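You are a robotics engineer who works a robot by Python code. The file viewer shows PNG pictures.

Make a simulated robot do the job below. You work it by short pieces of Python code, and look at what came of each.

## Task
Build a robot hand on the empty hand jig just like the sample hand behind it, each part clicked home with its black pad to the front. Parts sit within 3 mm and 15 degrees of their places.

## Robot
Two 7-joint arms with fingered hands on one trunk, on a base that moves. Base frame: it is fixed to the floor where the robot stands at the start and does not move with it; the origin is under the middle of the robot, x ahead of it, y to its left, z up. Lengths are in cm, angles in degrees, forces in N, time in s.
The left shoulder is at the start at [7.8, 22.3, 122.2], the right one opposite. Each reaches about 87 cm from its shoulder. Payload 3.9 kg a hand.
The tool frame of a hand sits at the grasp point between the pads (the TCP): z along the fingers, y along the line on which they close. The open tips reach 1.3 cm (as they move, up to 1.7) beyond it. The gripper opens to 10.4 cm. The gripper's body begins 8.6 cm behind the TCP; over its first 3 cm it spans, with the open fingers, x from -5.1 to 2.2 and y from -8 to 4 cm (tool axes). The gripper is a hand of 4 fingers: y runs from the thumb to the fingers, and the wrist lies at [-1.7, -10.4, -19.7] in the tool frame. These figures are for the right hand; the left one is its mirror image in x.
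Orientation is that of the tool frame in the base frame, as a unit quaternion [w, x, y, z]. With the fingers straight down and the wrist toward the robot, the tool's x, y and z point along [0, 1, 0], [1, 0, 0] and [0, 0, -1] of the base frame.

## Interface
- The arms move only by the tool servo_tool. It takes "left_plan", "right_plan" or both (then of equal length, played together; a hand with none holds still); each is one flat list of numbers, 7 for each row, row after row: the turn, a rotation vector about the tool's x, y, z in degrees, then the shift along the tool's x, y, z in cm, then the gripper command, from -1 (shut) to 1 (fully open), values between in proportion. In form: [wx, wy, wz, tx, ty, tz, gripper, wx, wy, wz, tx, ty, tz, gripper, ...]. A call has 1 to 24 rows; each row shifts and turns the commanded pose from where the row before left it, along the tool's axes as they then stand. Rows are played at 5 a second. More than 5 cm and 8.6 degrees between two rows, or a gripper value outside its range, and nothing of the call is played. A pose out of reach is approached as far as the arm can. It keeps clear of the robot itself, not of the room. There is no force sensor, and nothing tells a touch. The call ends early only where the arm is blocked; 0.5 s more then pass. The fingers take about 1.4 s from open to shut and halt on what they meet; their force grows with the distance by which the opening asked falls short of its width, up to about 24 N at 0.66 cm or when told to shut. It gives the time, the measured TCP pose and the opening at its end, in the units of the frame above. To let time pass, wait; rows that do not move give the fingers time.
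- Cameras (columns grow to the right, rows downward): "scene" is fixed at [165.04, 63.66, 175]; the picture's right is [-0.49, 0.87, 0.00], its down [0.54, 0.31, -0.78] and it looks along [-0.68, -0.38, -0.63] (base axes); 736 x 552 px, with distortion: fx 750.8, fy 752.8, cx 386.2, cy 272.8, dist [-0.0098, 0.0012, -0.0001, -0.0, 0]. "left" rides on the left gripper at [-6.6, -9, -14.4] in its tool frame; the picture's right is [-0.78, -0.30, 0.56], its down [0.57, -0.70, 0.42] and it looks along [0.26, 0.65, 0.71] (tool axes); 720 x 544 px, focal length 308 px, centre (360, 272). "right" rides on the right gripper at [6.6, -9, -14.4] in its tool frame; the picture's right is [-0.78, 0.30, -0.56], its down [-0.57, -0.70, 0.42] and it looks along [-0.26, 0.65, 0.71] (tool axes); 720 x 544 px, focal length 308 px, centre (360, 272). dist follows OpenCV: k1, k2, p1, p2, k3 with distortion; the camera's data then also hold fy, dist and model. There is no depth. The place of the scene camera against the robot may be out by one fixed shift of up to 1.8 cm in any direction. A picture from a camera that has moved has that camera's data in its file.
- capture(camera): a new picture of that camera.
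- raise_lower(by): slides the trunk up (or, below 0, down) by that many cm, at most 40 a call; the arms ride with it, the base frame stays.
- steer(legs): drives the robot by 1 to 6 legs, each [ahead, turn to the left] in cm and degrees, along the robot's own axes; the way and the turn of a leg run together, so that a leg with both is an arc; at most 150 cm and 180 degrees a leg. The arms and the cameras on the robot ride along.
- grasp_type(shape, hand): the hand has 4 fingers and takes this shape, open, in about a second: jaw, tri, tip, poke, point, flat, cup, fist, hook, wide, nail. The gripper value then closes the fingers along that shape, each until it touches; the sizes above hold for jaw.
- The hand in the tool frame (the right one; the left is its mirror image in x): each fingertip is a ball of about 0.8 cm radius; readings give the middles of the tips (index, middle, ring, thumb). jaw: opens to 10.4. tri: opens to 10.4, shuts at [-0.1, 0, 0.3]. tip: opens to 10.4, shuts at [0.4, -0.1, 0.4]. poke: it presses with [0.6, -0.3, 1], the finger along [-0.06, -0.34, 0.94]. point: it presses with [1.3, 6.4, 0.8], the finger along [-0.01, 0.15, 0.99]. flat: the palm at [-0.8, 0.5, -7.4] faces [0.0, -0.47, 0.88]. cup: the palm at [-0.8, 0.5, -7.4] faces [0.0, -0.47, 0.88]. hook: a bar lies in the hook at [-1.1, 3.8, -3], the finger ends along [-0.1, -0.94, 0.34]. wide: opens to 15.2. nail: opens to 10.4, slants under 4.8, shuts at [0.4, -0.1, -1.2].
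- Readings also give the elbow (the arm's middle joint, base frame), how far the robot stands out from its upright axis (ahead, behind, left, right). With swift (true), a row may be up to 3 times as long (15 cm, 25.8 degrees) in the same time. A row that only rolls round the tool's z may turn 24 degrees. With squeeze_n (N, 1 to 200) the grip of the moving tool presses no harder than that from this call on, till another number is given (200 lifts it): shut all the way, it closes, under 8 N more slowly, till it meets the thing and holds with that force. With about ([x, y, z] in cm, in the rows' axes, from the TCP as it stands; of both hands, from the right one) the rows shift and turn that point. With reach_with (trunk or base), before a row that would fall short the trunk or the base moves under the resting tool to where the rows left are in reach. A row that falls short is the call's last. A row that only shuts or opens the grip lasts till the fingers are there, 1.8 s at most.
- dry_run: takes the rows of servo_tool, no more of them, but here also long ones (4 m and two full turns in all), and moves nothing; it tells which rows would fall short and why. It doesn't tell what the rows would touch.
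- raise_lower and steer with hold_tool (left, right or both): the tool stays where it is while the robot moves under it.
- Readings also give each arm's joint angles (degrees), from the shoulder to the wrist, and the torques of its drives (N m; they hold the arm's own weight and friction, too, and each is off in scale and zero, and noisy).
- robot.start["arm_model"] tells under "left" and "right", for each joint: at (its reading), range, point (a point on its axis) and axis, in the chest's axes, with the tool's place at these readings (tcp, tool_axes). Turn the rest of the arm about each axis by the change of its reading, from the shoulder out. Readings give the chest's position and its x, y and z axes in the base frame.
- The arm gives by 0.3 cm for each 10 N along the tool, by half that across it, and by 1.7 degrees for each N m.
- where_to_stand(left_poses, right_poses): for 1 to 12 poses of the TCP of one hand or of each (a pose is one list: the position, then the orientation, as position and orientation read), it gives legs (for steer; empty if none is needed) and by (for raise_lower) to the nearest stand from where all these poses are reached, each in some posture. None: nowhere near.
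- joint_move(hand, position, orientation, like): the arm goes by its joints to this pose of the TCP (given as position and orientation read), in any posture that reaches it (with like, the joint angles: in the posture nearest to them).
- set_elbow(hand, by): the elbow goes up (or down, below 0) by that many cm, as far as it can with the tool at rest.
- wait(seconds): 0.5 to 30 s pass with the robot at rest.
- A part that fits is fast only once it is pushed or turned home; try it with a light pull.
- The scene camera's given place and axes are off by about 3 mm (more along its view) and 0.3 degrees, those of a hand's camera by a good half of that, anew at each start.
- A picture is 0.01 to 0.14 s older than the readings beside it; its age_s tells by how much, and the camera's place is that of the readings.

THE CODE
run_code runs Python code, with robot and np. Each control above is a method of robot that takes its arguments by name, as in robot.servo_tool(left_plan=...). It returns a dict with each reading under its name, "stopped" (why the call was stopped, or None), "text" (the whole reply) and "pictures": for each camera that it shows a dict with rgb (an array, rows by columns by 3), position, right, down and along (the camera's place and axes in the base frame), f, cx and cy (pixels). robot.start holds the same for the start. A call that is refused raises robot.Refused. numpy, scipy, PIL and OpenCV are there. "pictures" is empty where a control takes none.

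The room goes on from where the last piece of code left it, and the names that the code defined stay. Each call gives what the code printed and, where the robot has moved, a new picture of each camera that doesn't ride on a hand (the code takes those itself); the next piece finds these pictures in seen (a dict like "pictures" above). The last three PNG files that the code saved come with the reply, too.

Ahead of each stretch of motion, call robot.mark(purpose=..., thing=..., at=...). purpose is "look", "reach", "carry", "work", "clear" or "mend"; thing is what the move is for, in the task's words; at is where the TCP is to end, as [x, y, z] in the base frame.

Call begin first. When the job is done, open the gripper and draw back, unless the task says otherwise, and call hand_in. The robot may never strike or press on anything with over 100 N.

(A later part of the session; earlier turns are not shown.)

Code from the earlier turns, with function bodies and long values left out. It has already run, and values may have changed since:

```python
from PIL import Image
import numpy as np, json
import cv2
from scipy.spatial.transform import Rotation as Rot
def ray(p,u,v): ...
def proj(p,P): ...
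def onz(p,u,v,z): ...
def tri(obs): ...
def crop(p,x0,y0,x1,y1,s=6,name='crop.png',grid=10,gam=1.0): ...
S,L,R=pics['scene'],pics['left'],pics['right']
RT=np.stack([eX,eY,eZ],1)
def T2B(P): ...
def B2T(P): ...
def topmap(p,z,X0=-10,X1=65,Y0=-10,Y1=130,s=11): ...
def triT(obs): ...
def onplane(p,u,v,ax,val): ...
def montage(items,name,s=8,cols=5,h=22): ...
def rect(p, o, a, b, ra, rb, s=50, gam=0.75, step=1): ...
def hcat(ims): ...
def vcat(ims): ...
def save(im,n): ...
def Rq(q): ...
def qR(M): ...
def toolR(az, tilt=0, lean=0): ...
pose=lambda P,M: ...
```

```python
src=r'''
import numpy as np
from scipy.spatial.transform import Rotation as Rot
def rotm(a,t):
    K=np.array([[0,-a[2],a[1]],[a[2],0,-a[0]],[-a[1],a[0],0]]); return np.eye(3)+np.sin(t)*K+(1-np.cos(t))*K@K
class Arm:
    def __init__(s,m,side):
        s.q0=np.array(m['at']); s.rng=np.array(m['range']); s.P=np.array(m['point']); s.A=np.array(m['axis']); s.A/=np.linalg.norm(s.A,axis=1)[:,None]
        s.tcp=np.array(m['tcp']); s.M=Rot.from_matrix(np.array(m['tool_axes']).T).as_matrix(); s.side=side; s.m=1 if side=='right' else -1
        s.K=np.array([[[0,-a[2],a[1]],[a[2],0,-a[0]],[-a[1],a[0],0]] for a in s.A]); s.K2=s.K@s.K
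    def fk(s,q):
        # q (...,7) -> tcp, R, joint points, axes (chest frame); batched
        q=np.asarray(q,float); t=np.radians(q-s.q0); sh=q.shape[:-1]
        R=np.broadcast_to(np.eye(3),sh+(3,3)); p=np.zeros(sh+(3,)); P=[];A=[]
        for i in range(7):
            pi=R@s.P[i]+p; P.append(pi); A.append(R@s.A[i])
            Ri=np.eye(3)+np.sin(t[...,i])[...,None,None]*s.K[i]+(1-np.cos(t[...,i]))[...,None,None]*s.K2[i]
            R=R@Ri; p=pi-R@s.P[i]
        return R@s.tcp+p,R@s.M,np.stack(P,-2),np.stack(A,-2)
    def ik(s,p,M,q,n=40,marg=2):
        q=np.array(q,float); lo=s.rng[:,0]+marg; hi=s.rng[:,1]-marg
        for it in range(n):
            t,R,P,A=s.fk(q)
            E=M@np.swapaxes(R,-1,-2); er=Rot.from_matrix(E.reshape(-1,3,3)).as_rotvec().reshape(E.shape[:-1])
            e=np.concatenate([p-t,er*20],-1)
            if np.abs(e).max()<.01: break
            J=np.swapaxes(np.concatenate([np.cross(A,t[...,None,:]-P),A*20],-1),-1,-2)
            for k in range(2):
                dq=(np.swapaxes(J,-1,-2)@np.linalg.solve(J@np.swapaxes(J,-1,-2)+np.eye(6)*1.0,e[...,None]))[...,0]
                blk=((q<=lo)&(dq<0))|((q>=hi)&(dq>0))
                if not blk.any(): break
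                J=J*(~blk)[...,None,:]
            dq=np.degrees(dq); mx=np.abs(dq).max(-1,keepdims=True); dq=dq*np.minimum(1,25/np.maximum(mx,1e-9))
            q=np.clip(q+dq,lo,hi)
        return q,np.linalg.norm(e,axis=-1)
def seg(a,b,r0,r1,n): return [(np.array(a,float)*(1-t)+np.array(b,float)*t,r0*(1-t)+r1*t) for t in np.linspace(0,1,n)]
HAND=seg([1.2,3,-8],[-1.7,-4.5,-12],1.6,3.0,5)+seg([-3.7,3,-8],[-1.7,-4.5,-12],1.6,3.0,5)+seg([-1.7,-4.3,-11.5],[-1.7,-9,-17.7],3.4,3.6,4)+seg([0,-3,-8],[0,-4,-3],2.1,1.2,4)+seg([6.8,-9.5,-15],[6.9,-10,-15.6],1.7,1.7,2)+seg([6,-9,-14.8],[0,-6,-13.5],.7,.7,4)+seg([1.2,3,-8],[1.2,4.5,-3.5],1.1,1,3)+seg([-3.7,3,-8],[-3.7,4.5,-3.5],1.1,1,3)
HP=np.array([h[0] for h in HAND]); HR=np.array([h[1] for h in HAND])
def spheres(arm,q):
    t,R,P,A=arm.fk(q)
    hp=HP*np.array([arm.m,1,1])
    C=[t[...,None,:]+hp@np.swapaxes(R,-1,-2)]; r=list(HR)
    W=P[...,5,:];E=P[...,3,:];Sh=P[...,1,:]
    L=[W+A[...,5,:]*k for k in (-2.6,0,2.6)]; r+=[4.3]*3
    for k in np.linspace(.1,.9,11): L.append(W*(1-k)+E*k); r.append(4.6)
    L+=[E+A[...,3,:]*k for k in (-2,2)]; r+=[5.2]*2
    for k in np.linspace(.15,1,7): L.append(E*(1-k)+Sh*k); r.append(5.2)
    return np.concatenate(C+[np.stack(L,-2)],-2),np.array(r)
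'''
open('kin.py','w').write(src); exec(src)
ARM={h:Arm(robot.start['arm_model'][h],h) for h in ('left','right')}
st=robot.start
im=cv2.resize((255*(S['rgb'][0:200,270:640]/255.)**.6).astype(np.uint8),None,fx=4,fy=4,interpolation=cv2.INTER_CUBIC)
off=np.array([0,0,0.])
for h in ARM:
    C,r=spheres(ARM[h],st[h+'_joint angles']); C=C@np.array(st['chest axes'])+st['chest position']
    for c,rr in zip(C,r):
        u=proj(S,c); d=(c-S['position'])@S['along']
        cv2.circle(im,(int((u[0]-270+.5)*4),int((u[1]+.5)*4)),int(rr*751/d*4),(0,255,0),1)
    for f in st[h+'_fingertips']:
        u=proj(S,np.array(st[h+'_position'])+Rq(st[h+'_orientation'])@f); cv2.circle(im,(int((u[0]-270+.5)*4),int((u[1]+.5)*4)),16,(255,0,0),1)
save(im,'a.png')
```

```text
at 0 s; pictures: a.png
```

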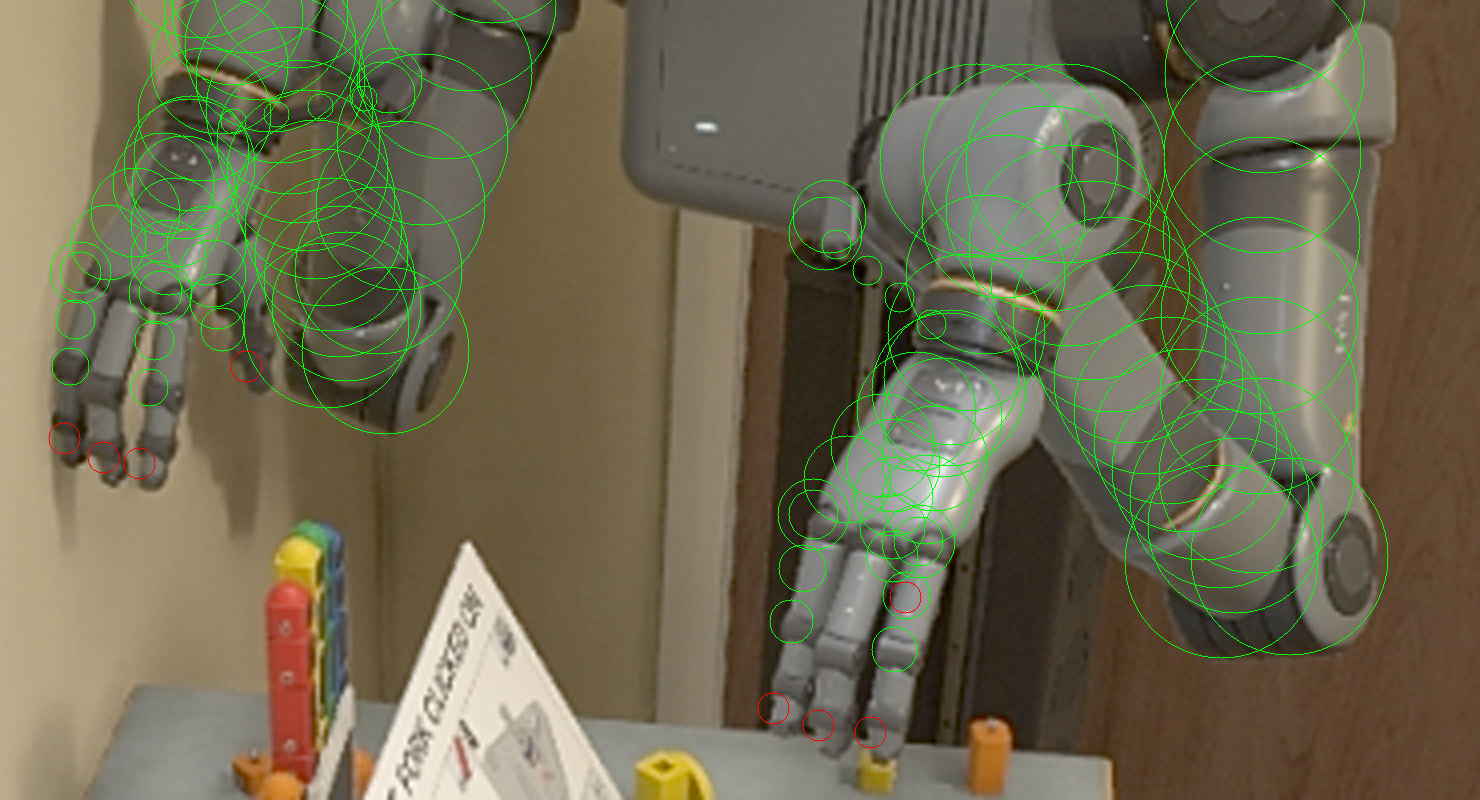

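```python
from scipy.optimize import least_squares
known=[([11.26,34.52,85.45],(490.2,280.7)),([11.31,26.59,85.45],(490.8,254.6)),([44.07,25.93,85.45],(331,238.8)),
       (B2T(np.array(st['right_position'])+Rq(st['right_orientation'])@st['right_fingertips'][0]),(307.7,118.2)),
       (B2T(np.array(st['left_position'])+Rq(st['left_orientation'])@st['left_fingertips'][2]),(490.9,185.3)),
       (B2T(tri([(L,492/2,62/2),(S,327,286)])[0]),None)]
def res(d):
    p=dict(S); p['position']=S['position']+d
    return np.concatenate([proj(p,T2B(P))-uv for P,uv in known if uv is not None]+[d*.5])
sol=least_squares(res,np.zeros(3)); print(sol.x,sol.fun)
SOFF=sol.x
def fixS(p):
    p=dict(p); p['position']=np.array([165.04,63.66,175.])+SOFF; return p
S=fixS(S)
print('card top left',triT([(S,327,286),(L,492/2,62/2)]), onplane(S,386.5,135,1,29.6),onplane(S,155.5,370,1,88.5))
print('card bottom',onplane(S,432,430,2,85),onplane(S,463,262,2,85),onplane(L,459,343,2,85),onplane(S,310,412,2,85),'card2',onplane(S,296,514,2,85),onplane(R,332,35,2,85))
print('jig stud top',onplane(S,509,252,1,30.55),'jig top',onplane(S,508.5,257,1,30.55))
for u,v in [(267.6,299.2),(263.7,309.3),(259.6,319.3),(255.3,330)]: print(onplane(S,u,v,2,93.6))
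for u,v in [(315.7,34.5),(314.7,42.3),(313.7,49.5),(312.5,57.5)]: print(onplane(R,u,v,2,93.6))
print(triT([(S,267.6,299.2),(R,312.5,57.5)]),triT([(S,255.3,330),(R,315.7,34.5)]))
src2=r'''
def sd_box(C,lo,hi):
    lo=np.array(lo,float);hi=np.array(hi,float); q=np.abs(C-(lo+hi)/2)-(hi-lo)/2
    return np.linalg.norm(np.maximum(q,0),axis=-1)+np.minimum(q.max(-1),0)
def sd_quad(C,o,a,b):
    o=np.array(o,float);a=np.array(a,float);b=np.array(b,float); d=C-o
    s=np.clip(d@a/(a@a),0,1); t=np.clip(d@b/(b@b),0,1)
    return np.linalg.norm(d-s[...,None]*a-t[...,None]*b,axis=-1)-.3
OBS={'table':lambda C:sd_box(C,[0,0,60],[56,170,85]),'wall':lambda C:56.3-C[...,0],
 'card':lambda C:sd_quad(C,[17.2,30,85],[1.7,41.8,0],[15,-.6,26.8]),
 'strut':lambda C:sd_quad(C,[35.8,37.7,85],[1,25.2,0],[-8,.3,19]),
 'card2':lambda C:sd_quad(C,[35.8,88.5,85],[0,42,0],[15,0,26.8]),
 'sample':lambda C:np.minimum(sd_box(C,[39.7,17.2,85],[42.5,26.7,108.2]),sd_box(C,[39.9,26,88],[42.3,29.8,99.5])),
 'foot':lambda C:sd_box(C,[2.5,63,85],[15,84,95]),
 'tubes':lambda C:np.minimum(np.minimum(sd_box(C,[26,24,85],[28.3,26.3,91]),sd_box(C,[11.8,49,85],[14.2,51.5,91])),sd_box(C,[21,8,85],[26,13,90.5])),
 'rods':lambda C:sd_box(C,[4,100,85],[32,135,118]),
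}
def c2T(base,zc):
    h=np.radians(base[2]); Rb=np.array([[np.cos(h),-np.sin(h),0],[np.sin(h),np.cos(h),0],[0,0,1]])
    return Rb,np.array([base[0],base[1],zc])
def clear(arm,q,Rb,pb,extra=None,names=False):
    C,r=spheres(arm,q); Cc=C; C=C@Rb.T+pb
    D={k:(f(C)-r).min(-1) for k,f in {**OBS,**(extra or {})}.items()}
    D['self']=(np.minimum(sd_box(Cc[...,:-5,:],[-12,-11,-17],[14,11,25]),sd_box(Cc[...,:-5,:],[-10,-9,-100],[9,9,0]))-r[:-5]).min(-1)
    if names: return D
    return np.min(list(D.values()),0)
'''
open('kin2.py','w').write(src2); exec(src2)
```

```text
[ 0.39 -0.57  0.69] [ 0.17 -0.81  0.78  0.12 -1.03 -0.09  0.29  0.24 -0.24  0.5   0.2  -0.29  0.35]
card top left (array([ 33.94,  71.57, 111.79]), [0.11, 0.11]) [ 31.91  29.6  111.89] [ 51.3   88.5  110.53]
card bottom [18.77 71.69 85.  ] [16.77 29.18 85.  ] [17.15 29.82 85.  ] [38.06 70.88 85.  ] card2 [35.93 89.02 85.  ] [55.14 88.97 85.  ]
jig stud top [ 8.22 30.55 89.42] jig top [ 8.19 30.55 88.22]
[48.33 55.14 93.6 ]
[48.29 57.7  93.6 ]
[48.29 60.17 93.6 ]
[48.28 62.72 93.6 ]
[48.31 61.91 93.6 ]
[48.33 59.12 93.6 ]
[48.34 56.64 93.6 ]
[48.33 54.02 93.6 ]
(array([48.45, 54.77, 93.26]), [0.01, 0.01]) (array([48.38, 62.48, 93.37]), [0.0, 0.0])
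at 0 s; pictures: none, as the robot has not moved
```

```python
import time
PARTS={'P':(48.4,58.6,0,91),'R0':(19.5,83.3,15,86.2),'Y0':(11,54.7,50,86.2),'G0':(32.4,4.6,-90,86.2),'B0':(50.5,28.5,200,86.2),'O0':(47,9.8,-45,86.2),
'R1':(49,35,170,88),'Y1':(49.2,72,-25,88.5),'G1':(42.2,45.7,-70,88.3),'B1':(41.6,65.2,185,87.6),'O1':(6.7,4.2,-100,88),
'R2':(5,42.5,75,87),'Y2':(50.5,18.4,265,87.2),'G2':(5.3,57.2,135,87),'B2':(28.5,17.8,-43,86.6),
'R3':(21.7,78.7,0,86.2),'Y3':(12.7,4.5,-90,86.2),'G3':(49.7,42.7,-55,86.2),'B3':(43.8,39.2,-60,86.2),'O3':(41.1,9.8,-55,86.2)}
rng=np.random.default_rng(0)
def feas(h,base,zc,P,M,ns=24,extra=None,best=True):
    a=ARM[h]; Rb,pb=c2T(base,zc); p=(np.array(P)-pb)@Rb; Mc=Rb.T@M
    W=p+Mc@np.array([-1.68*a.m,-10.45,-19.65])
    if np.linalg.norm(W-np.array([7.5,-22.3*a.m,0]))>65: return (-99,None)
    q=rng.uniform([-20,0,-90,20,-120,-100,-120],[120,100,90,120,120,100,120],(ns,7))
    q,e=a.ik(p,Mc,q,n=30,marg=4); ok=e<.1
    if not ok.any(): return (-99,None)
    q=q[ok]; c=clear(a,q,Rb,pb,extra)
    if not best: return c,q
    i=c.argmax(); return c[i],q[i]
t=time.time()
def table(base,h,names,zs=(130,140,148),leans=(0,-15,15,-30,30)):
    for n in names:
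        x,y,pad,z=PARTS[n]; out=[]
        for az in (pad+180,pad):
            row=[]
            for ln in leans:
                row.append(max(feas(h,base,zc,[x,y,z],toolR(az,0,ln))[0] for zc in zs))
            out.append(' '.join('  - ' if c<-50 else f'{c:4.1f}' for c in row))
        print(f'{n:3s} thumb-on-pad {out[0]} | fingers-on-pad {out[1]}')
for base in [(-24,45,90),(-24,20,90),(-28,50,55),(-26,75,0)]:
    print(base); table(base,'right',['P','B0','R1','Y1','G1','B1','G3','B3'])
print(time.time()-t)
```

```text
(-24, 45, 90)
P   thumb-on-pad -6.9 -7.2   -  -7.6   -  | fingers-on-pad -0.7 -1.1 -1.0 -1.7 -1.5
B0  thumb-on-pad -5.5 -2.8 -4.7 -2.6   -  | fingers-on-pad   -    -    -    -    - 
R1  thumb-on-pad -0.9 -0.4 -1.8 -0.5 -4.0 | fingers-on-pad   -    -    -    -    - 
Y1  thumb-on-pad   -  -5.5   -  -3.5   -  | fingers-on-pad -1.0  0.6 -3.4  0.2 -3.6
G1  thumb-on-pad  3.2  1.9 -0.4 -1.8   -  | fingers-on-pad -2.0  1.2 -3.2  2.8 -4.0
B1  thumb-on-pad -4.3 -4.4 -3.4 -3.3 -4.0 | fingers-on-pad -0.3 -0.5 -0.3 -0.8 -2.5
G3  thumb-on-pad   -  -2.0   -  -0.0   -  | fingers-on-pad  0.9  0.6 -2.1 -0.8 -4.0
B3  thumb-on-pad -1.2 -2.1 -3.1 -5.0   -  | fingers-on-pad -2.5  0.2 -4.0  1.9 -4.5
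(-24, 20, 90)
P   thumb-on-pad   -    -    -    -    -  | fingers-on-pad -1.1 -1.6 -1.1 -2.9 -1.7
B0  thumb-on-pad -5.5 -2.8 -4.5 -1.6 -2.5 | fingers-on-pad   -    -    -    -    - 
R1  thumb-on-pad -0.6 -0.2 -1.8 -0.6 -3.9 | fingers-on-pad   -    -    -  -5.9   - 
Y1  thumb-on-pad   -    -    -    -    -  | fingers-on-pad   -    -  -4.0   -  -3.7
G1  thumb-on-pad  4.2  2.5 -0.1 -1.2   -  | fingers-on-pad -2.7  0.1 -3.2 -0.2 -4.0
B1  thumb-on-pad -4.3 -4.4 -3.5 -3.3 -4.1 | fingers-on-pad   -    -    -    -    - 
G3  thumb-on-pad -5.4 -1.6   -  -0.6   -  | fingers-on-pad  0.3  0.6 -2.4   -  -3.8
B3  thumb-on-pad -1.2 -2.2 -2.9 -5.0   -  | fingers-on-pad -2.6 -0.2 -4.0  0.4 -4.5
(-28, 50, 55)
P   thumb-on-pad   -    -    -    -    -  | fingers-on-pad -1.4 -1.6 -1.4 -2.4 -2.3
B0  thumb-on-pad -5.5 -2.8 -4.6 -3.6 -4.1 | fingers-on-pad   -    -    -    -    - 
R1  thumb-on-pad -1.3 -1.1 -2.3 -1.3 -4.0 | fingers-on-pad   -    -    -    -    - 
Y1  thumb-on-pad   -    -    -    -    -  | fingers-on-pad -2.2 -1.2 -3.5   -  -3.6
G1  thumb-on-pad  3.0  1.0 -0.1 -2.6   -  | fingers-on-pad -2.8  0.3 -3.2  0.2 -4.0
B1  thumb-on-pad -4.3 -4.4 -3.3 -3.3 -4.0 | fingers-on-pad   -    -    -  -2.7   - 
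G3  thumb-on-pad   -  -1.7   -  -0.4   -  | fingers-on-pad -0.3  0.6 -3.1 -0.8 -3.8
B3  thumb-on-pad -1.2 -2.0   -  -5.0   -  | fingers-on-pad -3.1 -0.7 -3.9  0.1 -4.5
(-26, 75, 0)
P   thumb-on-pad   -    -    -    -    -  | fingers-on-pad -3.1 -2.9 -3.4 -4.2 -4.0
B0  thumb-on-pad   -    -    -    -    -  | fingers-on-pad   -    -    -    -    - 
R1  thumb-on-pad -3.6 -3.7 -3.6 -4.3   -  | fingers-on-pad   -    -    -    -    - 
Y1  thumb-on-pad   -    -    -    -    -  | fingers-on-pad   -    -  -4.0   -  -3.6
G1  thumb-on-pad   -    -    -  -3.5   -  | fingers-on-pad -3.8 -4.2 -3.2   -  -4.0
B1  thumb-on-pad -4.3 -4.4 -3.4 -3.3 -4.5 | fingers-on-pad   -    -    -    -    - 
G3  thumb-on-pad   -    -    -    -    -  | fingers-on-pad   -    -  -4.1   -  -4.5
B3  thumb-on-pad   -    -    -    -    -  | fingers-on-pad -4.0 -3.5 -4.5   -  -4.5
19.121997117996216
at 0 s; pictures: none, as the robot has not moved
```

```python
import os; print(os.cpu_count())
def handclear(h,P,M,extra=None):
    a=ARM[h]; hp=np.vstack([HP,[[-1.68,-10.45,-19.65]]])*np.array([a.m,1,1]); r=np.append(HR,4.3)
    C=np.array(P)+hp@M.T
    return min((f(C)-r).min() for k,f in {**OBS,**(extra or {})}.items())
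def cands(n,h,opts=(180,0)):
    x,y,pad,z=PARTS[n]
    small=n[-1] in '03'
    tl=(0,8) if small else (0,10,20) if n=='P' else (0,8,15)
    ls=(-20,-10,0,10,20) if small else (-45,-30,-15,0,15,30,45)
    out=[]
    for o in opts:
        for t in tl:
            for l in ls:
                M=toolR(pad+o,t,l)
                if handclear(h,[x,y,z],M)>0.3: out.append((o,t,l,M))
    return out
def search(n,h,base,cs,zs=(124,132,140,148),ns=10):
    a=ARM[h]; x,y,pad,z=PARTS[n]; ps=[];Ms=[];ids=[]
    for zc in zs:
        Rb,pb=c2T(base,zc); p=(np.array([x,y,z])-pb)@Rb
        for i,c in enumerate(cs):
            Mc=Rb.T@c[3]; W=p+Mc@np.array([-1.68*a.m,-10.45,-19.65])
            if np.linalg.norm(W-np.array([7.5,-22.3*a.m,0]))<64.5: ps+=[p]*ns;Ms+=[Mc]*ns;ids+=[(zc,i)]*ns
    if not ps: return {}
    q=rng.uniform([-20,0,-90,20,-120,-100,-120],[120,110,90,120,120,100,120],(len(ps),7))
    q,e=a.ik(np.array(ps),np.array(Ms),q,n=18,marg=4); ok=e<.15
    if not ok.any(): return {}
    q=q[ok]; ids=np.array(ids)[ok]; c=np.zeros(len(q))
    for zc in zs:
        m=ids[:,0]==zc
        if m.any(): c[m]=clear(a,q[m],*c2T(base,zc))
    out={}
    for k in np.argsort(-c):
        o=cs[ids[k,1]][0]
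        if o not in out: out[o]=(round(c[k],1),cs[ids[k,1]][1],cs[ids[k,1]][2],int(ids[k,0]),q[k])
    return out
t=time.time()
hard=['P','B0','R1','Y1','G1','B1','G3','B3','Y2','O0','O3']
CS={(n,h):cands(n,h,(180,0,90,-90)) for n in hard for h in ARM}
for h in ARM:
  for n in hard: print(h,n,{o:sum(c[0]==o for c in CS[n,h]) for o in (180,0,90,-90)},end='; ')
  print()
for base,h in [((-23,-5,90),'right'),((-23,20,90),'right'),((-23,45,90),'right'),((-23,70,90),'right'),((-23,30,-90),'left'),((-23,60,-90),'left'),((-23,85,-90),'left'),((22,-26.5,90),'right'),((22,-26.5,90),'left')]:
    print(base,h)
    for n in hard:
        r=search(n,h,base,CS[n,h]); s=' '.join(f'{o}:{v[:4]}' for o,v in r.items() if v[0]>0)
        if s: print('   ',n,s.replace('np.float64',''))
    if time.time()-t>100: break
print(time.time()-t)
```

```text
2
left P {180: 7, 0: 18, 90: 4, -90: 9}; left B0 {180: 0, 0: 0, 90: 3, -90: 0}; left R1 {180: 8, 0: 0, 90: 7, -90: 2}; left Y1 {180: 3, 0: 7, 90: 6, -90: 7}; left G1 {180: 6, 0: 8, 90: 2, -90: 13}; left B1 {180: 7, 0: 12, 90: 7, -90: 7}; left G3 {180: 0, 0: 3, 90: 8, -90: 0}; left B3 {180: 1, 0: 7, 90: 1, -90: 4}; left Y2 {180: 1, 0: 0, 90: 1, -90: 0}; left O0 {180: 1, 0: 3, 90: 10, -90: 2}; left O3 {180: 7, 0: 4, 90: 6, -90: 2}; 
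right P {180: 7, 0: 19, 90: 9, -90: 4}; right B0 {180: 0, 0: 0, 90: 1, -90: 0}; right R1 {180: 9, 0: 0, 90: 6, -90: 3}; right Y1 {180: 3, 0: 12, 90: 8, -90: 5}; right G1 {180: 10, 0: 10, 90: 6, -90: 9}; right B1 {180: 8, 0: 14, 90: 6, -90: 6}; right G3 {180: 1, 0: 8, 90: 1, -90: 0}; right B3 {180: 1, 0: 7, 90: 3, -90: 4}; right Y2 {180: 4, 0: 0, 90: 1, -90: 0}; right O0 {180: 3, 0: 0, 90: 10, -90: 0}; right O3 {180: 5, 0: 2, 90: 10, -90: 1}; 
(-23, -5, 90) right
    B0 90:((0.1), 0, 0, 124)
    R1 180:((1.1), 8, 0, 132) -90:((0.6), 15, 0, 132)
    G1 180:((1.5), 8, 0, 124) 90:((0.1), 0, 30, 124)
    Y2 180:((1.8), 0, -15, 148) 90:((0.5), 0, 45, 148)
    O0 90:((3.0), 0, -10, 148) 180:((2.5), 8, -20, 148)
    O3 90:((3.0), 0, 0, 140) -90:((1.5), 8, -10, 132) 180:((1.4), 0, -20, 140) 0:((1.3), 0, 20, 132)
(-23, 20, 90) right
    P 90:((4.2), 0, -15, 140) 0:((1.9), 10, 15, 148) -90:((0.9), 20, 15, 140) 180:((0.6), 20, -30, 140)
    B0 90:((1.0), 0, 0, 132)
    R1 180:((1.2), 8, 0, 148) -90:((1.2), 15, 0, 148) 90:((1.2), 0, 15, 140)
    Y1 90:((0.8), 0, 0, 124) 180:((0.5), 15, -30, 124)
    G1 180:((4.3), 0, 0, 124) 0:((3.3), 15, -15, 132) -90:((1.8), 15, -30, 132) 90:((1.3), 15, 30, 140)
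    B1 -90:((1.8), 8, 0, 132) 0:((0.2), 8, -45, 124)
    G3 0:((1.7), 8, 0, 140)
    B3 0:((2.2), 8, -20, 132) -90:((1.4), 8, 10, 132) 180:((0.7), 8, 0, 132)
    Y2 180:((1.7), 0, -15, 124) 90:((0.5), 0, 45, 140)
    O0 90:((3.0), 0, -10, 140) 180:((2.5), 8, -20, 124)
    O3 90:((3.0), 0, 0, 140) 180:((1.4), 0, -20, 132) -90:((1.4), 8, -10, 132) 0:((1.3), 0, 20, 132)
(-23, 45, 90) right
    P 90:((4.2), 0, -15, 140) 0:((1.9), 10, 15, 124) -90:((1.3), 0, 15, 140) 180:((0.5), 20, 0, 148)
    B0 90:((1.0), 0, 0, 140)
    R1 180:((1.2), 8, 0, 140) -90:((1.2), 15, 0, 140) 90:((1.2), 0, 15, 148)
    Y1 180:((2.8), 15, -45, 132) -90:((2.6), 15, 30, 132) 90:((1.4), 8, -15, 148) 0:((1.1), 15, 15, 140)
    G1 180:((3.9), 8, 0, 124) 0:((3.8), 15, -15, 140) -90:((1.5), 15, -30, 132) 90:((0.8), 15, 15, 132)
    B1 -90:((3.1), 8, 0, 140) 180:((2.3), 15, -45, 140) 90:((2.3), 15, -15, 132) 0:((1.2), 8, 15, 132)
    G3 0:((1.7), 8, 0, 148)
    B3 0:((2.5), 8, -20, 132) -90:((1.5), 0, 20, 140) 180:((0.7), 8, 0, 124)
    Y2 180:((0.6), 0, -30, 124)
    O0 90:((2.8), 0, -20, 124)
    O3 90:((3.0), 0, 0, 124) 0:((1.3), 0, 20, 140)
(-23, 70, 90) right
    P 90:((4.0), 10, -15, 140) -90:((2.0), 20, 15, 140) 0:((1.9), 10, -15, 148) 180:((0.5), 20, 30, 132)
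    R1 90:((0.7), 0, 15, 132) 180:((0.3), 8, -15, 132)
    Y1 -90:((2.6), 15, 30, 148) 180:((1.8), 15, -45, 132) 90:((1.4), 8, -15, 140) 0:((1.2), 0, 0, 124)
    G1 0:((3.0), 15, -15, 132) 180:((2.4), 15, 0, 132) -90:((1.2), 15, -15, 132)
    B1 90:((3.2), 0, -15, 132) -90:((2.8), 15, 0, 140) 180:((2.3), 15, -45, 148) 0:((1.7), 8, 30, 140)
    G3 0:((1.2), 0, -10, 132)
    B3 0:((1.2), 8, -20, 132) -90:((0.8), 8, 20, 132)
(-23, 30, -90) left
    P -90:((3.2), 20, 15, 132) 0:((1.8), 10, 30, 132) 90:((1.8), 10, -15, 140) 180:((0.3), 20, -45, 124)
    B0 90:((1.1), 0, 20, 132)
    R1 90:((2.5), 0, 15, 132) 180:((0.8), 8, 0, 148)
    G1 0:((2.4), 15, -15, 132) 180:((2.2), 0, 0, 124) -90:((1.9), 8, 0, 140) 90:((0.4), 15, 15, 140)
    B1 -90:((1.2), 8, 15, 124)
    G3 90:((0.9), 0, 10, 124) 0:((0.1), 0, 10, 124)
    B3 -90:((2.3), 8, 20, 132) 0:((1.5), 8, -20, 132) 180:((0.2), 8, 0, 148)
    Y2 180:((0.3), 0, -15, 140) 90:((0.3), 0, 45, 132)
    O0 90:((3.0), 8, 0, 132) 0:((1.7), 8, 20, 132) 180:((1.6), 8, -20, 140) -90:((0.5), 8, 10, 132)
    O3 0:((2.6), 0, 20, 148) 180:((2.5), 0, -10, 124) 90:((2.1), 0, 20, 132) -90:((0.7), 8, -10, 124)
(-23, 60, -90) left
    P -90:((4.0), 10, 15, 132) 90:((2.4), 20, -15, 148) 0:((1.9), 10, 15, 132) 180:((0.4), 20, 0, 148)
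    B0 90:((0.9), 0, 20, 140)
    R1 90:((2.5), 0, 15, 124) 180:((0.8), 8, 0, 132) -90:((0.3), 15, -15, 124)
    Y1 -90:((3.3), 15, 30, 140) 90:((2.3), 8, 0, 148) 180:((1.5), 15, -30, 124) 0:((0.5), 0, 0, 124)
    G1 0:((4.1), 8, -15, 132) 180:((2.2), 0, 0, 132) -90:((2.0), 8, 0, 124) 90:((0.2), 15, 15, 140)
    B1 90:((2.5), 8, -15, 140) 0:((1.6), 8, 45, 124) -90:((1.5), 0, 15, 140) 180:((1.0), 8, -45, 148)
    G3 90:((0.9), 8, 0, 148) 0:((0.5), 8, 20, 140)
    B3 -90:((2.5), 8, 20, 132) 0:((2.4), 8, -10, 140)
    Y2 90:((0.3), 0, 45, 124)
    O0 90:((1.9), 0, -10, 124) 0:((0.8), 8, 20, 132)
    O3 0:((2.6), 0, 20, 132) 90:((1.4), 0, 10, 124)
(-23, 85, -90) left
    P -90:((4.1), 0, 15, 140) 0:((1.9), 10, -45, 148) 90:((1.7), 10, -15, 140) 180:((0.5), 20, 15, 124)
    R1 90:((1.5), 8, 15, 124) 180:((0.3), 8, -15, 132)
    Y1 -90:((3.8), 15, 30, 148) 90:((2.3), 8, 0, 140) 180:((1.5), 15, -30, 132) 0:((0.5), 0, 0, 148)
    G1 0:((3.2), 15, -15, 140) -90:((1.7), 0, 30, 132) 180:((0.8), 15, 0, 124)
    B1 90:((4.0), 0, -15, 140) 0:((1.7), 8, 45, 132) 180:((1.7), 15, -30, 140) -90:((1.5), 0, 15, 132)
    B3 -90:((1.1), 8, 20, 132) 0:((0.7), 8, -10, 132)
(22, -26.5, 90) right
    P 0:((0.7), 20, 45, 124)
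    B0 90:((0.2), 0, 0, 132)
    R1 180:((1.5), 0, -15, 124) -90:((1.2), 15, 0, 148)
    G1 180:((3.1), 8, 0, 132) 90:((2.3), 15, 15, 140) -90:((1.3), 15, -15, 124)
    G3 180:((0.5), 0, -20, 140)
    B3 90:((0.2), 8, 0, 132)
    Y2 180:((1.7), 0, -15, 132) 90:((0.5), 0, 45, 124)
    O0 90:((3.0), 0, -10, 148) 180:((1.0), 8, -20, 140)
    O3 90:((3.0), 0, 0, 148) 180:((1.4), 0, -20, 132) -90:((1.4), 8, -10, 132) 0:((1.3), 0, 20, 148)
(22, -26.5, 90) left
    Y2 180:((0.3), 0, -15, 132) 90:((0.3), 0, 45, 124)
    O0 90:((3.0), 8, 0, 132) 180:((1.6), 8, -20, 124) 0:((1.3), 8, 20, 140)
    O3 0:((2.6), 0, 20, 140) 180:((2.5), 0, -10, 124) 90:((2.1), 0, 20, 140) -90:((0.7), 8, -10, 124)
8.560211658477783
at 0 s; pictures: none, as the robot has not moved
```

```python
OBS['wall']=lambda C:56.7-C[...,0]
JIG=np.array([8.3,30.55])
def comfort(a,q): return np.minimum(q-a.rng[:,0],a.rng[:,1]-q).min(-1)
def pf(h,base,P,M,zs=(124,132,140,148)):
    out=[]
    for zc in zs:
        r=feas(h,base,zc,P,M,ns=30,best=False)
        if r[1] is None: out.append('   -   '); continue
        c,q=r; s=np.minimum(c*5,comfort(ARM[h],q)); i=s.argmax(); out.append(f'{c[i]:3.0f}/{comfort(ARM[h],q)[i]:3.0f}')
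    return ' '.join(out)
for base,h in [((-23,-20,90),'right'),((-23,-5,90),'right'),((-23,10,90),'right'),((-23,25,90),'right'),((-23,45,90),'right'),((-23,65,90),'right'),((-23,50,-90),'left'),((-23,65,-90),'left'),((-23,80,-90),'left')]:
    print(base,h)
    for az in (0,180,90,-90):
        print('   az',az,' z97:',pf(h,base,[*JIG,97],toolR(az)),'  z106:',pf(h,base,[*JIG,106],toolR(az)))
```

```text
(-23, -20, 90) right
   az 0  z97:  10/ 23  10/ 28  10/ 33  10/ 40   z106:  15/ 17  15/ 28  15/ 29  15/ 34
   az 180  z97:   7/ 37   7/ 41   7/ 47   7/ 50   z106:  12/ 39  12/ 51  12/ 56  12/ 54
   az 90  z97:  11/ 29  11/ 32  11/ 33  11/ 46   z106:  15/ 17  15/ 27  15/ 32  11/ 32
   az -90  z97:  13/ 15  13/ 24  13/ 28  13/ 24   z106:   8/ 13  18/ 17  18/ 22  18/ 23
(-23, -5, 90) right
   az 0  z97:  10/ 12  10/ 18  10/ 26   4/ 20   z106:  15/ 10  15/ 11   2/  5  15/ 24
   az 180  z97:   7/ 34   7/ 39   7/ 41   7/ 59   z106:  12/ 32  12/ 33  12/ 38  12/ 43
   az 90  z97:  11/  4  11/ 11   8/ 17  11/ 30   z106:    -     15/  5  15/  9  15/ 18
   az -90  z97:  13/ 18  13/ 33  13/ 23  13/ 41   z106:  18/ 13  18/ 19  18/ 31  18/ 33
(-23, 10, 90) right
   az 0  z97:    -       -      5/ 11   9/ 16   z106:    -       -       -      2/ 10
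   az 180  z97:   7/ 13   7/ 14   7/ 24   8/ 39   z106:  12/ 10  12/ 12  12/ 19  12/ 21
   az 90  z97:    -       -     11/ 10  11/ 25   z106:    -       -       -     14/  7
   az -90  z97:  12/ 13  13/ 17  13/ 27  13/ 41   z106:  15/  7  15/ 14  18/ 18  18/ 26
(-23, 25, 90) right
   az 0  z97:    -       -       -      7/ 11   z106:    -       -       -       -   
   az 180  z97:    -      9/  4   9/  8  10/ 25   z106:    -       -     13/  4   8/  5
   az 90  z97:    -     11/  4  11/  6  11/ 13   z106:    -       -       -     14/  8
   az -90  z97:    -     12/  4  13/ 13  13/ 26   z106:    -       -       -     13/ 11
(-23, 45, 90) right
   az 0  z97:   5/ 12   5/ 14   7/  7   7/  7   z106:   5/  9   5/ 11   5/ 16   7/  6
   az 180  z97:   7/ 10   7/  9   7/ 12   7/ 25   z106:   5/ 13  13/  9  13/ 15  12/ 20
   az 90  z97:  11/ 14  11/ 17  11/ 14  11/ 32   z106:  15/ 10  15/ 13  15/ 18  15/ 16
   az -90  z97:    -       -     13/ 16  13/ 24   z106:    -       -       -     13/ 12
(-23, 65, 90) right
   az 0  z97:   9/  6  10/  4  10/  5  10/ 21   z106:  15/  4  15/  4  15/ 10  15/ 14
   az 180  z97:   7/ 23   7/ 16   7/ 23   7/ 31   z106:  12/ 27  12/ 24  12/ 28  12/ 24
   az 90  z97:    -     11/  6  11/  5  11/ 15   z106:    -       -     15/  5  15/ 11
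   az -90  z97:  13/ 26  13/ 20  13/ 17  13/ 29   z106:  15/ 27  16/ 28  16/ 19  17/ 10
(-23, 50, -90) left
   az 0  z97:    -       -      4/ 10  10/ 19   z106:    -       -       -      3/  9
   az 180  z97:   7/ 11   7/ 15   8/ 21   8/ 38   z106:   6/  9  12/ 11  12/ 17  12/ 20
   az 90  z97:  10/ 12  12/ 17  13/ 26  13/ 39   z106:  12/  4  15/ 11  17/ 16  18/ 25
   az -90  z97:    -       -     11/  9  11/ 24   z106:    -       -       -     14/ 10
(-23, 65, -90) left
   az 0  z97:  10/ 10  10/ 16  10/ 27  10/ 29   z106:  15/ 13  14/  8  14/ 16  15/ 22
   az 180  z97:   7/ 26   7/ 35   7/ 40   7/ 54   z106:  12/ 22  10/ 32  12/ 36  12/ 43
   az 90  z97:  13/ 15  13/ 31  13/ 35  13/ 39   z106:  18/ 14  18/ 15  18/ 21  18/ 29
   az -90  z97:   8/  4  11/  9  11/ 16  11/ 29   z106:    -     15/  4  15/  8  16/ 17
(-23, 80, -90) left
   az 0  z97:  10/ 16  10/ 30  10/ 35  10/ 34   z106:  15/ 20  15/ 21  15/ 30  15/ 26
   az 180  z97:   7/ 39   7/ 41   7/ 44   7/ 55   z106:  11/ 41  12/ 46  12/ 56  12/ 60
   az 90  z97:  13/ 18  13/ 25  13/ 23  13/ 28   z106:   7/ 14  18/ 15  18/ 25  18/ 23
   az -90  z97:   7/ 27  11/ 30  11/ 31  11/ 44   z106:  16/ 25  16/ 25  16/ 31   9/ 30
at 0 s; pictures: none, as the robot has not moved
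```

```python
LAST={}
def upd(r):
    global LAST
    LAST={k:v for k,v in r.items() if k!='pictures'}; return r
def baseT(r=None):
    r=r or LAST; x,y,h=r['robot x, y, heading']; P=B2T([x,y,0]); return np.array([P[0],P[1],h+68.7])
def chestT(r=None):
    r=r or LAST; return RT.T@Rot.from_matrix(np.array(r['chest axes']).T).as_matrix(),B2T(r['chest position'])
def tcpT(h,r=None):
    r=r or LAST; return B2T(r[h+'_position']),RT.T@Rq(r[h+'_orientation'])
def mark(purpose,thing,P): robot.mark(purpose=purpose,thing=thing,at=[float(v) for v in T2B(P)])
LOG=[]
def cap(c,name=None):
    r=robot.capture(camera=c); p=r['pictures'][c]
    if c=='scene': p=fixS(p)
    p['cam']=c; p['read']=dict(LAST); LOG.append(p)
    if name: save(cv2.resize(p['rgb'],None,fx=2,fy=2,interpolation=cv2.INTER_CUBIC),name)
    return p
mark('reach','palm',[48.4,58.6,91])
r=upd(robot.raise_lower(by=24)); print(r['stopped'],r['chest position'],r['left_elbow'],r['right_elbow'])
if not r['stopped']:
    L1=cap('left'); R1=cap('right')
    r=upd(robot.steer(legs=[[0,111.4],[19,0]])); print(r['text']); print(baseT())
    L2=cap('left','a.png'); R2=cap('right','b.png')
    save(cv2.resize(np.hstack([L1['rgb'],R1['rgb']]),None,fx=1.2,fy=1.2),'c.png')
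```

```text
None [0.05, -0.03, 146.0] [21.59, 30.29, 121.88] [17.1, -28.24, 119.38]
t: 9.8
left_position: [-42.54, 59.67, 129.33]
left_orientation: [0.0, -0.17, 0.985, 0.002]
left_gripper_width: 10.4
left_shape: jaw
left_fingertips: [[-1.19, 5.89, 0.26], [1.07, 6.03, 0.35], [3.52, 5.98, -0.01], [0.1, -6.03, 0.11]]
left_joint angles: [22.7, 19.2, -10.6, 129.2, 13.3, -110.5, 26.3]
left_joint torques: [11.47, 3.19, 4.49, 5.59, -0.76, 0.64, 0.16]
left_elbow: [-42.0, 27.84, 121.86]
right_position: [-1.83, 67.21, 128.49]
right_orientation: [-0.001, -0.171, 0.985, 0.001]
right_gripper_width: 10.38
right_shape: jaw
right_fingertips: [[1.17, 5.96, 0.19], [-1.13, 5.92, 0.42], [-3.48, 5.97, 0.02], [-0.02, -5.95, 0.03]]
right_joint angles: [13.2, 13.7, -10.6, 141.4, 6.6, -115.1, 21.5]
right_joint torques: [9.8, 2.41, 1.51, 2.62, -0.5, 0.8, -0.13]
right_elbow: [14.85, 42.84, 119.27]
trunk travel left (down, up): [-91.3, 2.7]
robot x, y, heading: [-6.01, 17.7, 109.7]
stands out: [59.8, 24.1, 36.9, 34.5]
chest position: [-5.97, 16.83, 146.04]
chest axes: [[-0.3348, 0.9423, 0.0038], [-0.9423, -0.3348, 0.0], [0.0013, -0.0036, 1.0]]
[ -5.   -29.62 178.4 ]
at 10 s; pictures: scene, a.png, b.png, c.png
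```

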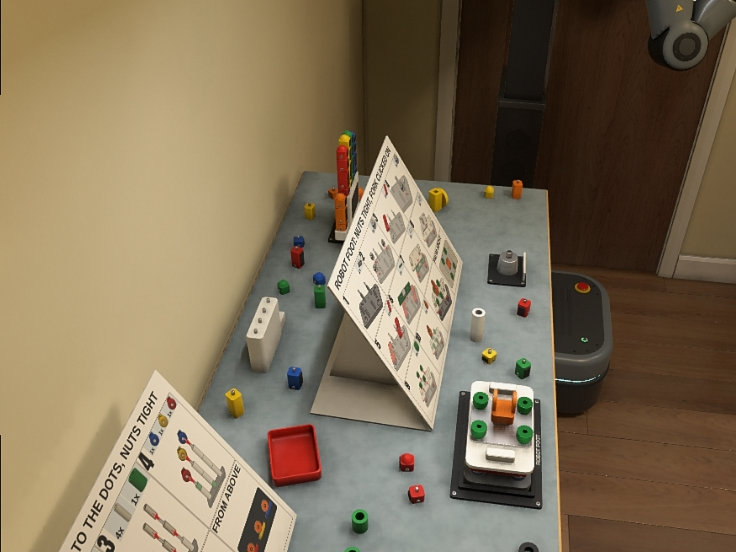

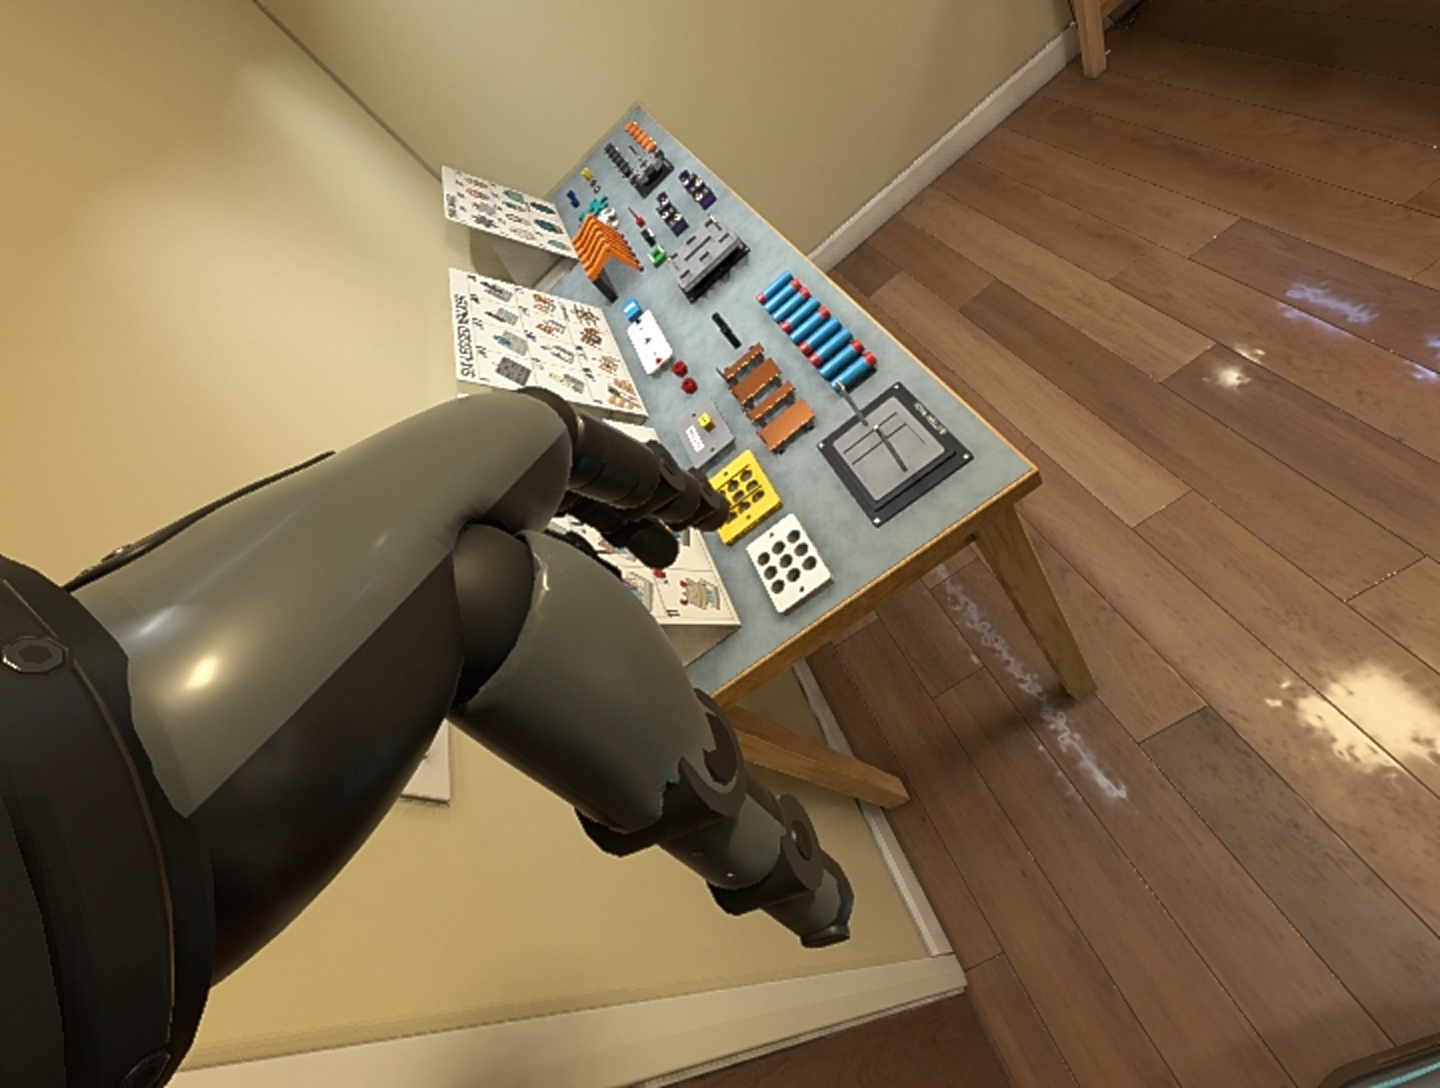

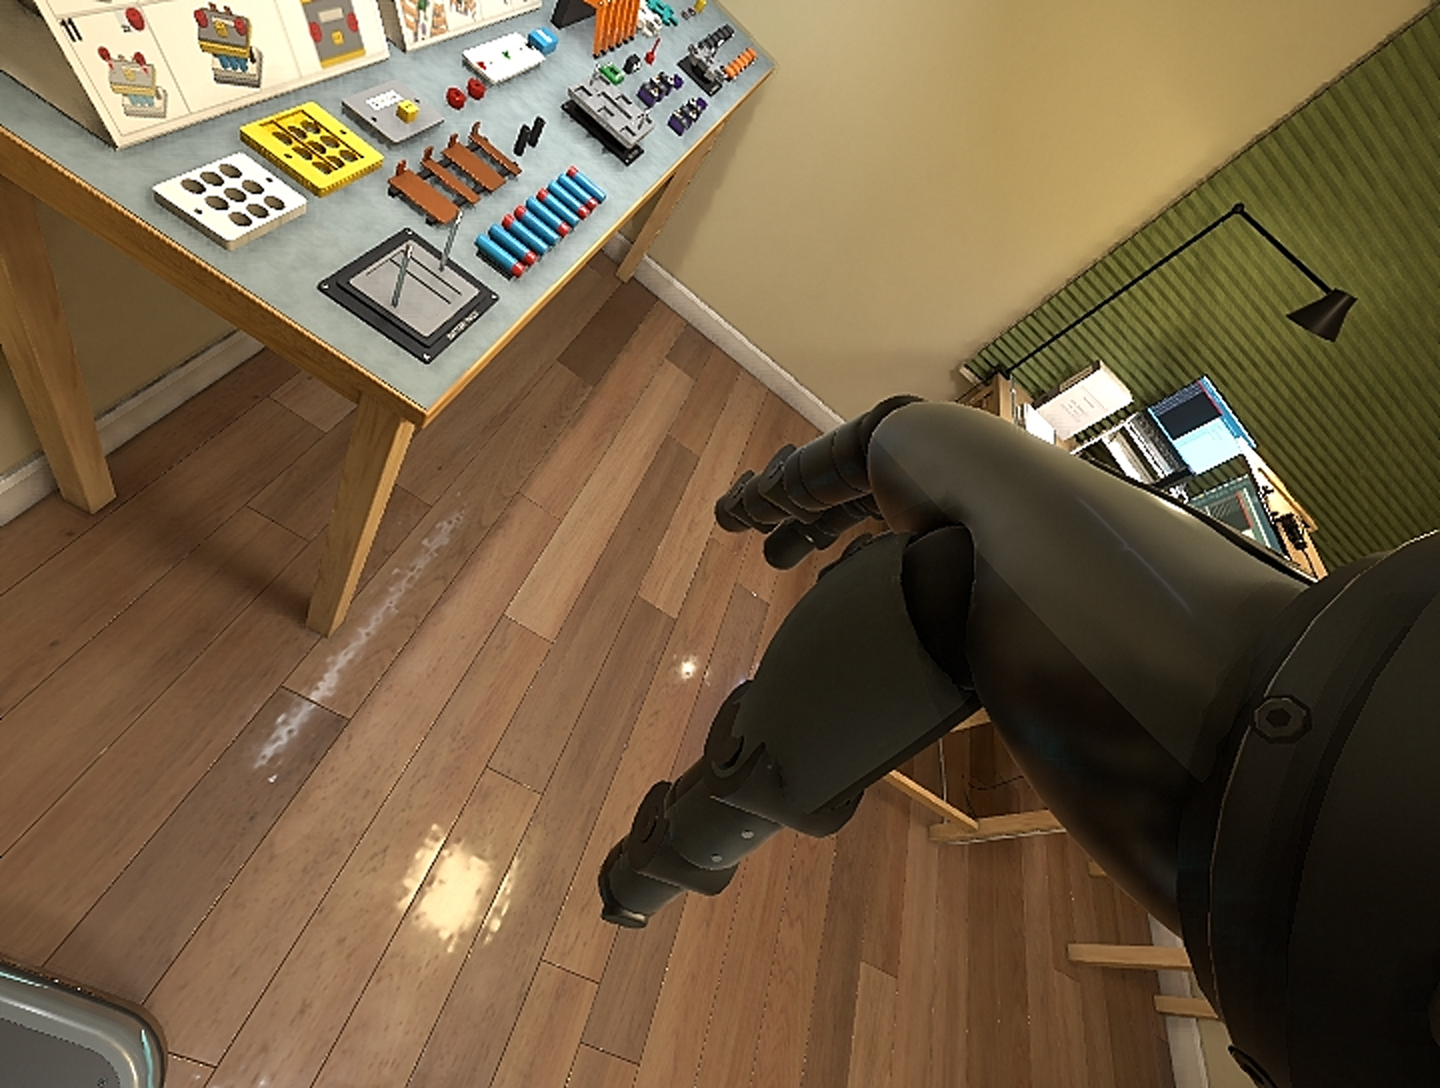

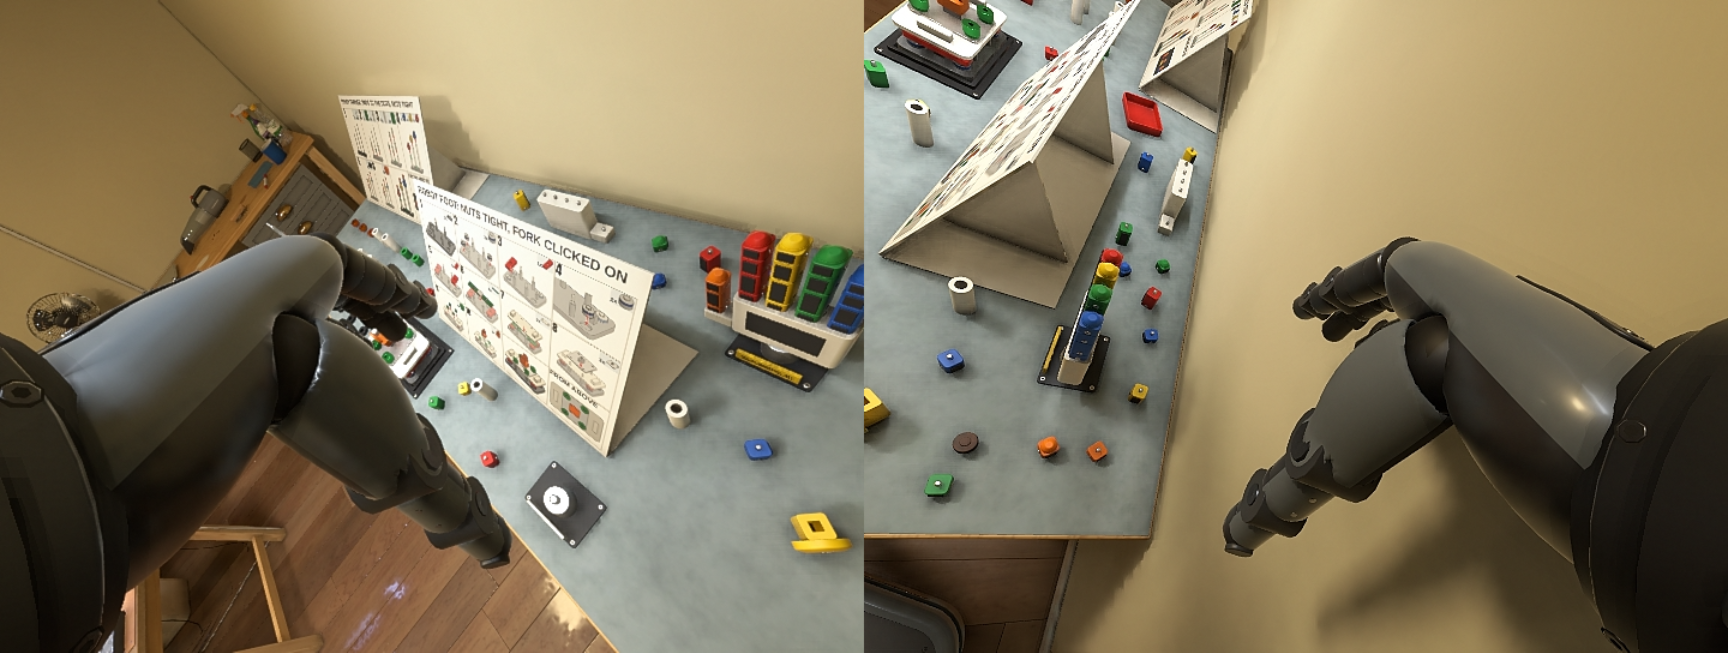

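```python
S2=fixS(seen['scene'])
crop(S2,460,0,736,430,3,'a.png',gam=.45)
for uv in [(510,5),(553,5),(500,100),(545,100),(495,180),(538,183)]: print(uv,onplane(S2,*uv,1,-22),onplane(S2,*uv,1,-30))
for z in (20,25,30,35): print(z,[onplane(S2,*uv,2,z)[:2] for uv in [(556,272),(600,280),(612,320),(606,360),(560,362),(583,288)]])
print('table2 corner',triT([(L2,1037/2,468/2),(R2,427/2,409/2)]),'leg foot',triT([(L2,1080/2,698/2),(R2,327/2,635/2)]))
print('base corner R',[ (onplane(R2,u/2,v/2,2,15)-np.r_[baseT()[:2],0]).round(1) for u,v in [(0,965),(120,1000),(160,1040),(165,1085)]])
save(topmap(R1,85,-5,62,-5,110,13),'b.png'); save(topmap(L1,85,-5,62,-5,140,11),'c.png')
```

```text
(510, 5) [ 11.77 -22.   117.99] [ 11.62 -30.   115.26]
(553, 5) [  2.45 -22.   118.47] [  1.85 -30.   115.75]
(500, 100) [ 11.84 -22.    95.27] [ 11.69 -30.    91.45]
(545, 100) [  1.27 -22.    96.01] [  0.62 -30.    92.23]
(495, 180) [ 11.04 -22.    72.98] [ 10.85 -30.    68.11]
(538, 183) [  0.06 -22.    73.07] [ -0.65 -30.    68.2 ]
20 [array([-12.87, -54.02]), array([-27.03, -51.84]), array([-29.21, -32.57]), array([-25.97, -14.78]), array([-12.74, -12.06]), array([-21.27, -46.89])]
25 [array([-11.98, -47.57]), array([-25.68, -45.47]), array([-27.79, -26.82]), array([-24.66,  -9.6 ]), array([-11.85,  -6.96]), array([-20.11, -40.67])]
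30 [array([-11.08, -41.13]), array([-24.33, -39.1 ]), array([-26.38, -21.06]), array([-23.34,  -4.41]), array([-10.96,  -1.87]), array([-18.94, -34.46])]
35 [array([-10.19, -34.69]), array([-22.98, -32.72]), array([-24.96, -15.31]), array([-22.03,   0.77]), array([-10.07,   3.23]), array([-17.78, -28.25])]
table2 corner (array([-83.9 , -28.37,  85.75]), [0.33, 0.33]) leg foot (array([-91.28, -34.15, -15.91]), [0.93, 0.93])
base corner R [array([-23.4,  -5.1,  15. ]), array([-23.7,   8.8,  15. ]), array([-21.2,  15.9,  15. ]), array([-17.4,  19.6,  15. ])]
at 10 s; pictures: a.png, b.png, c.png
```

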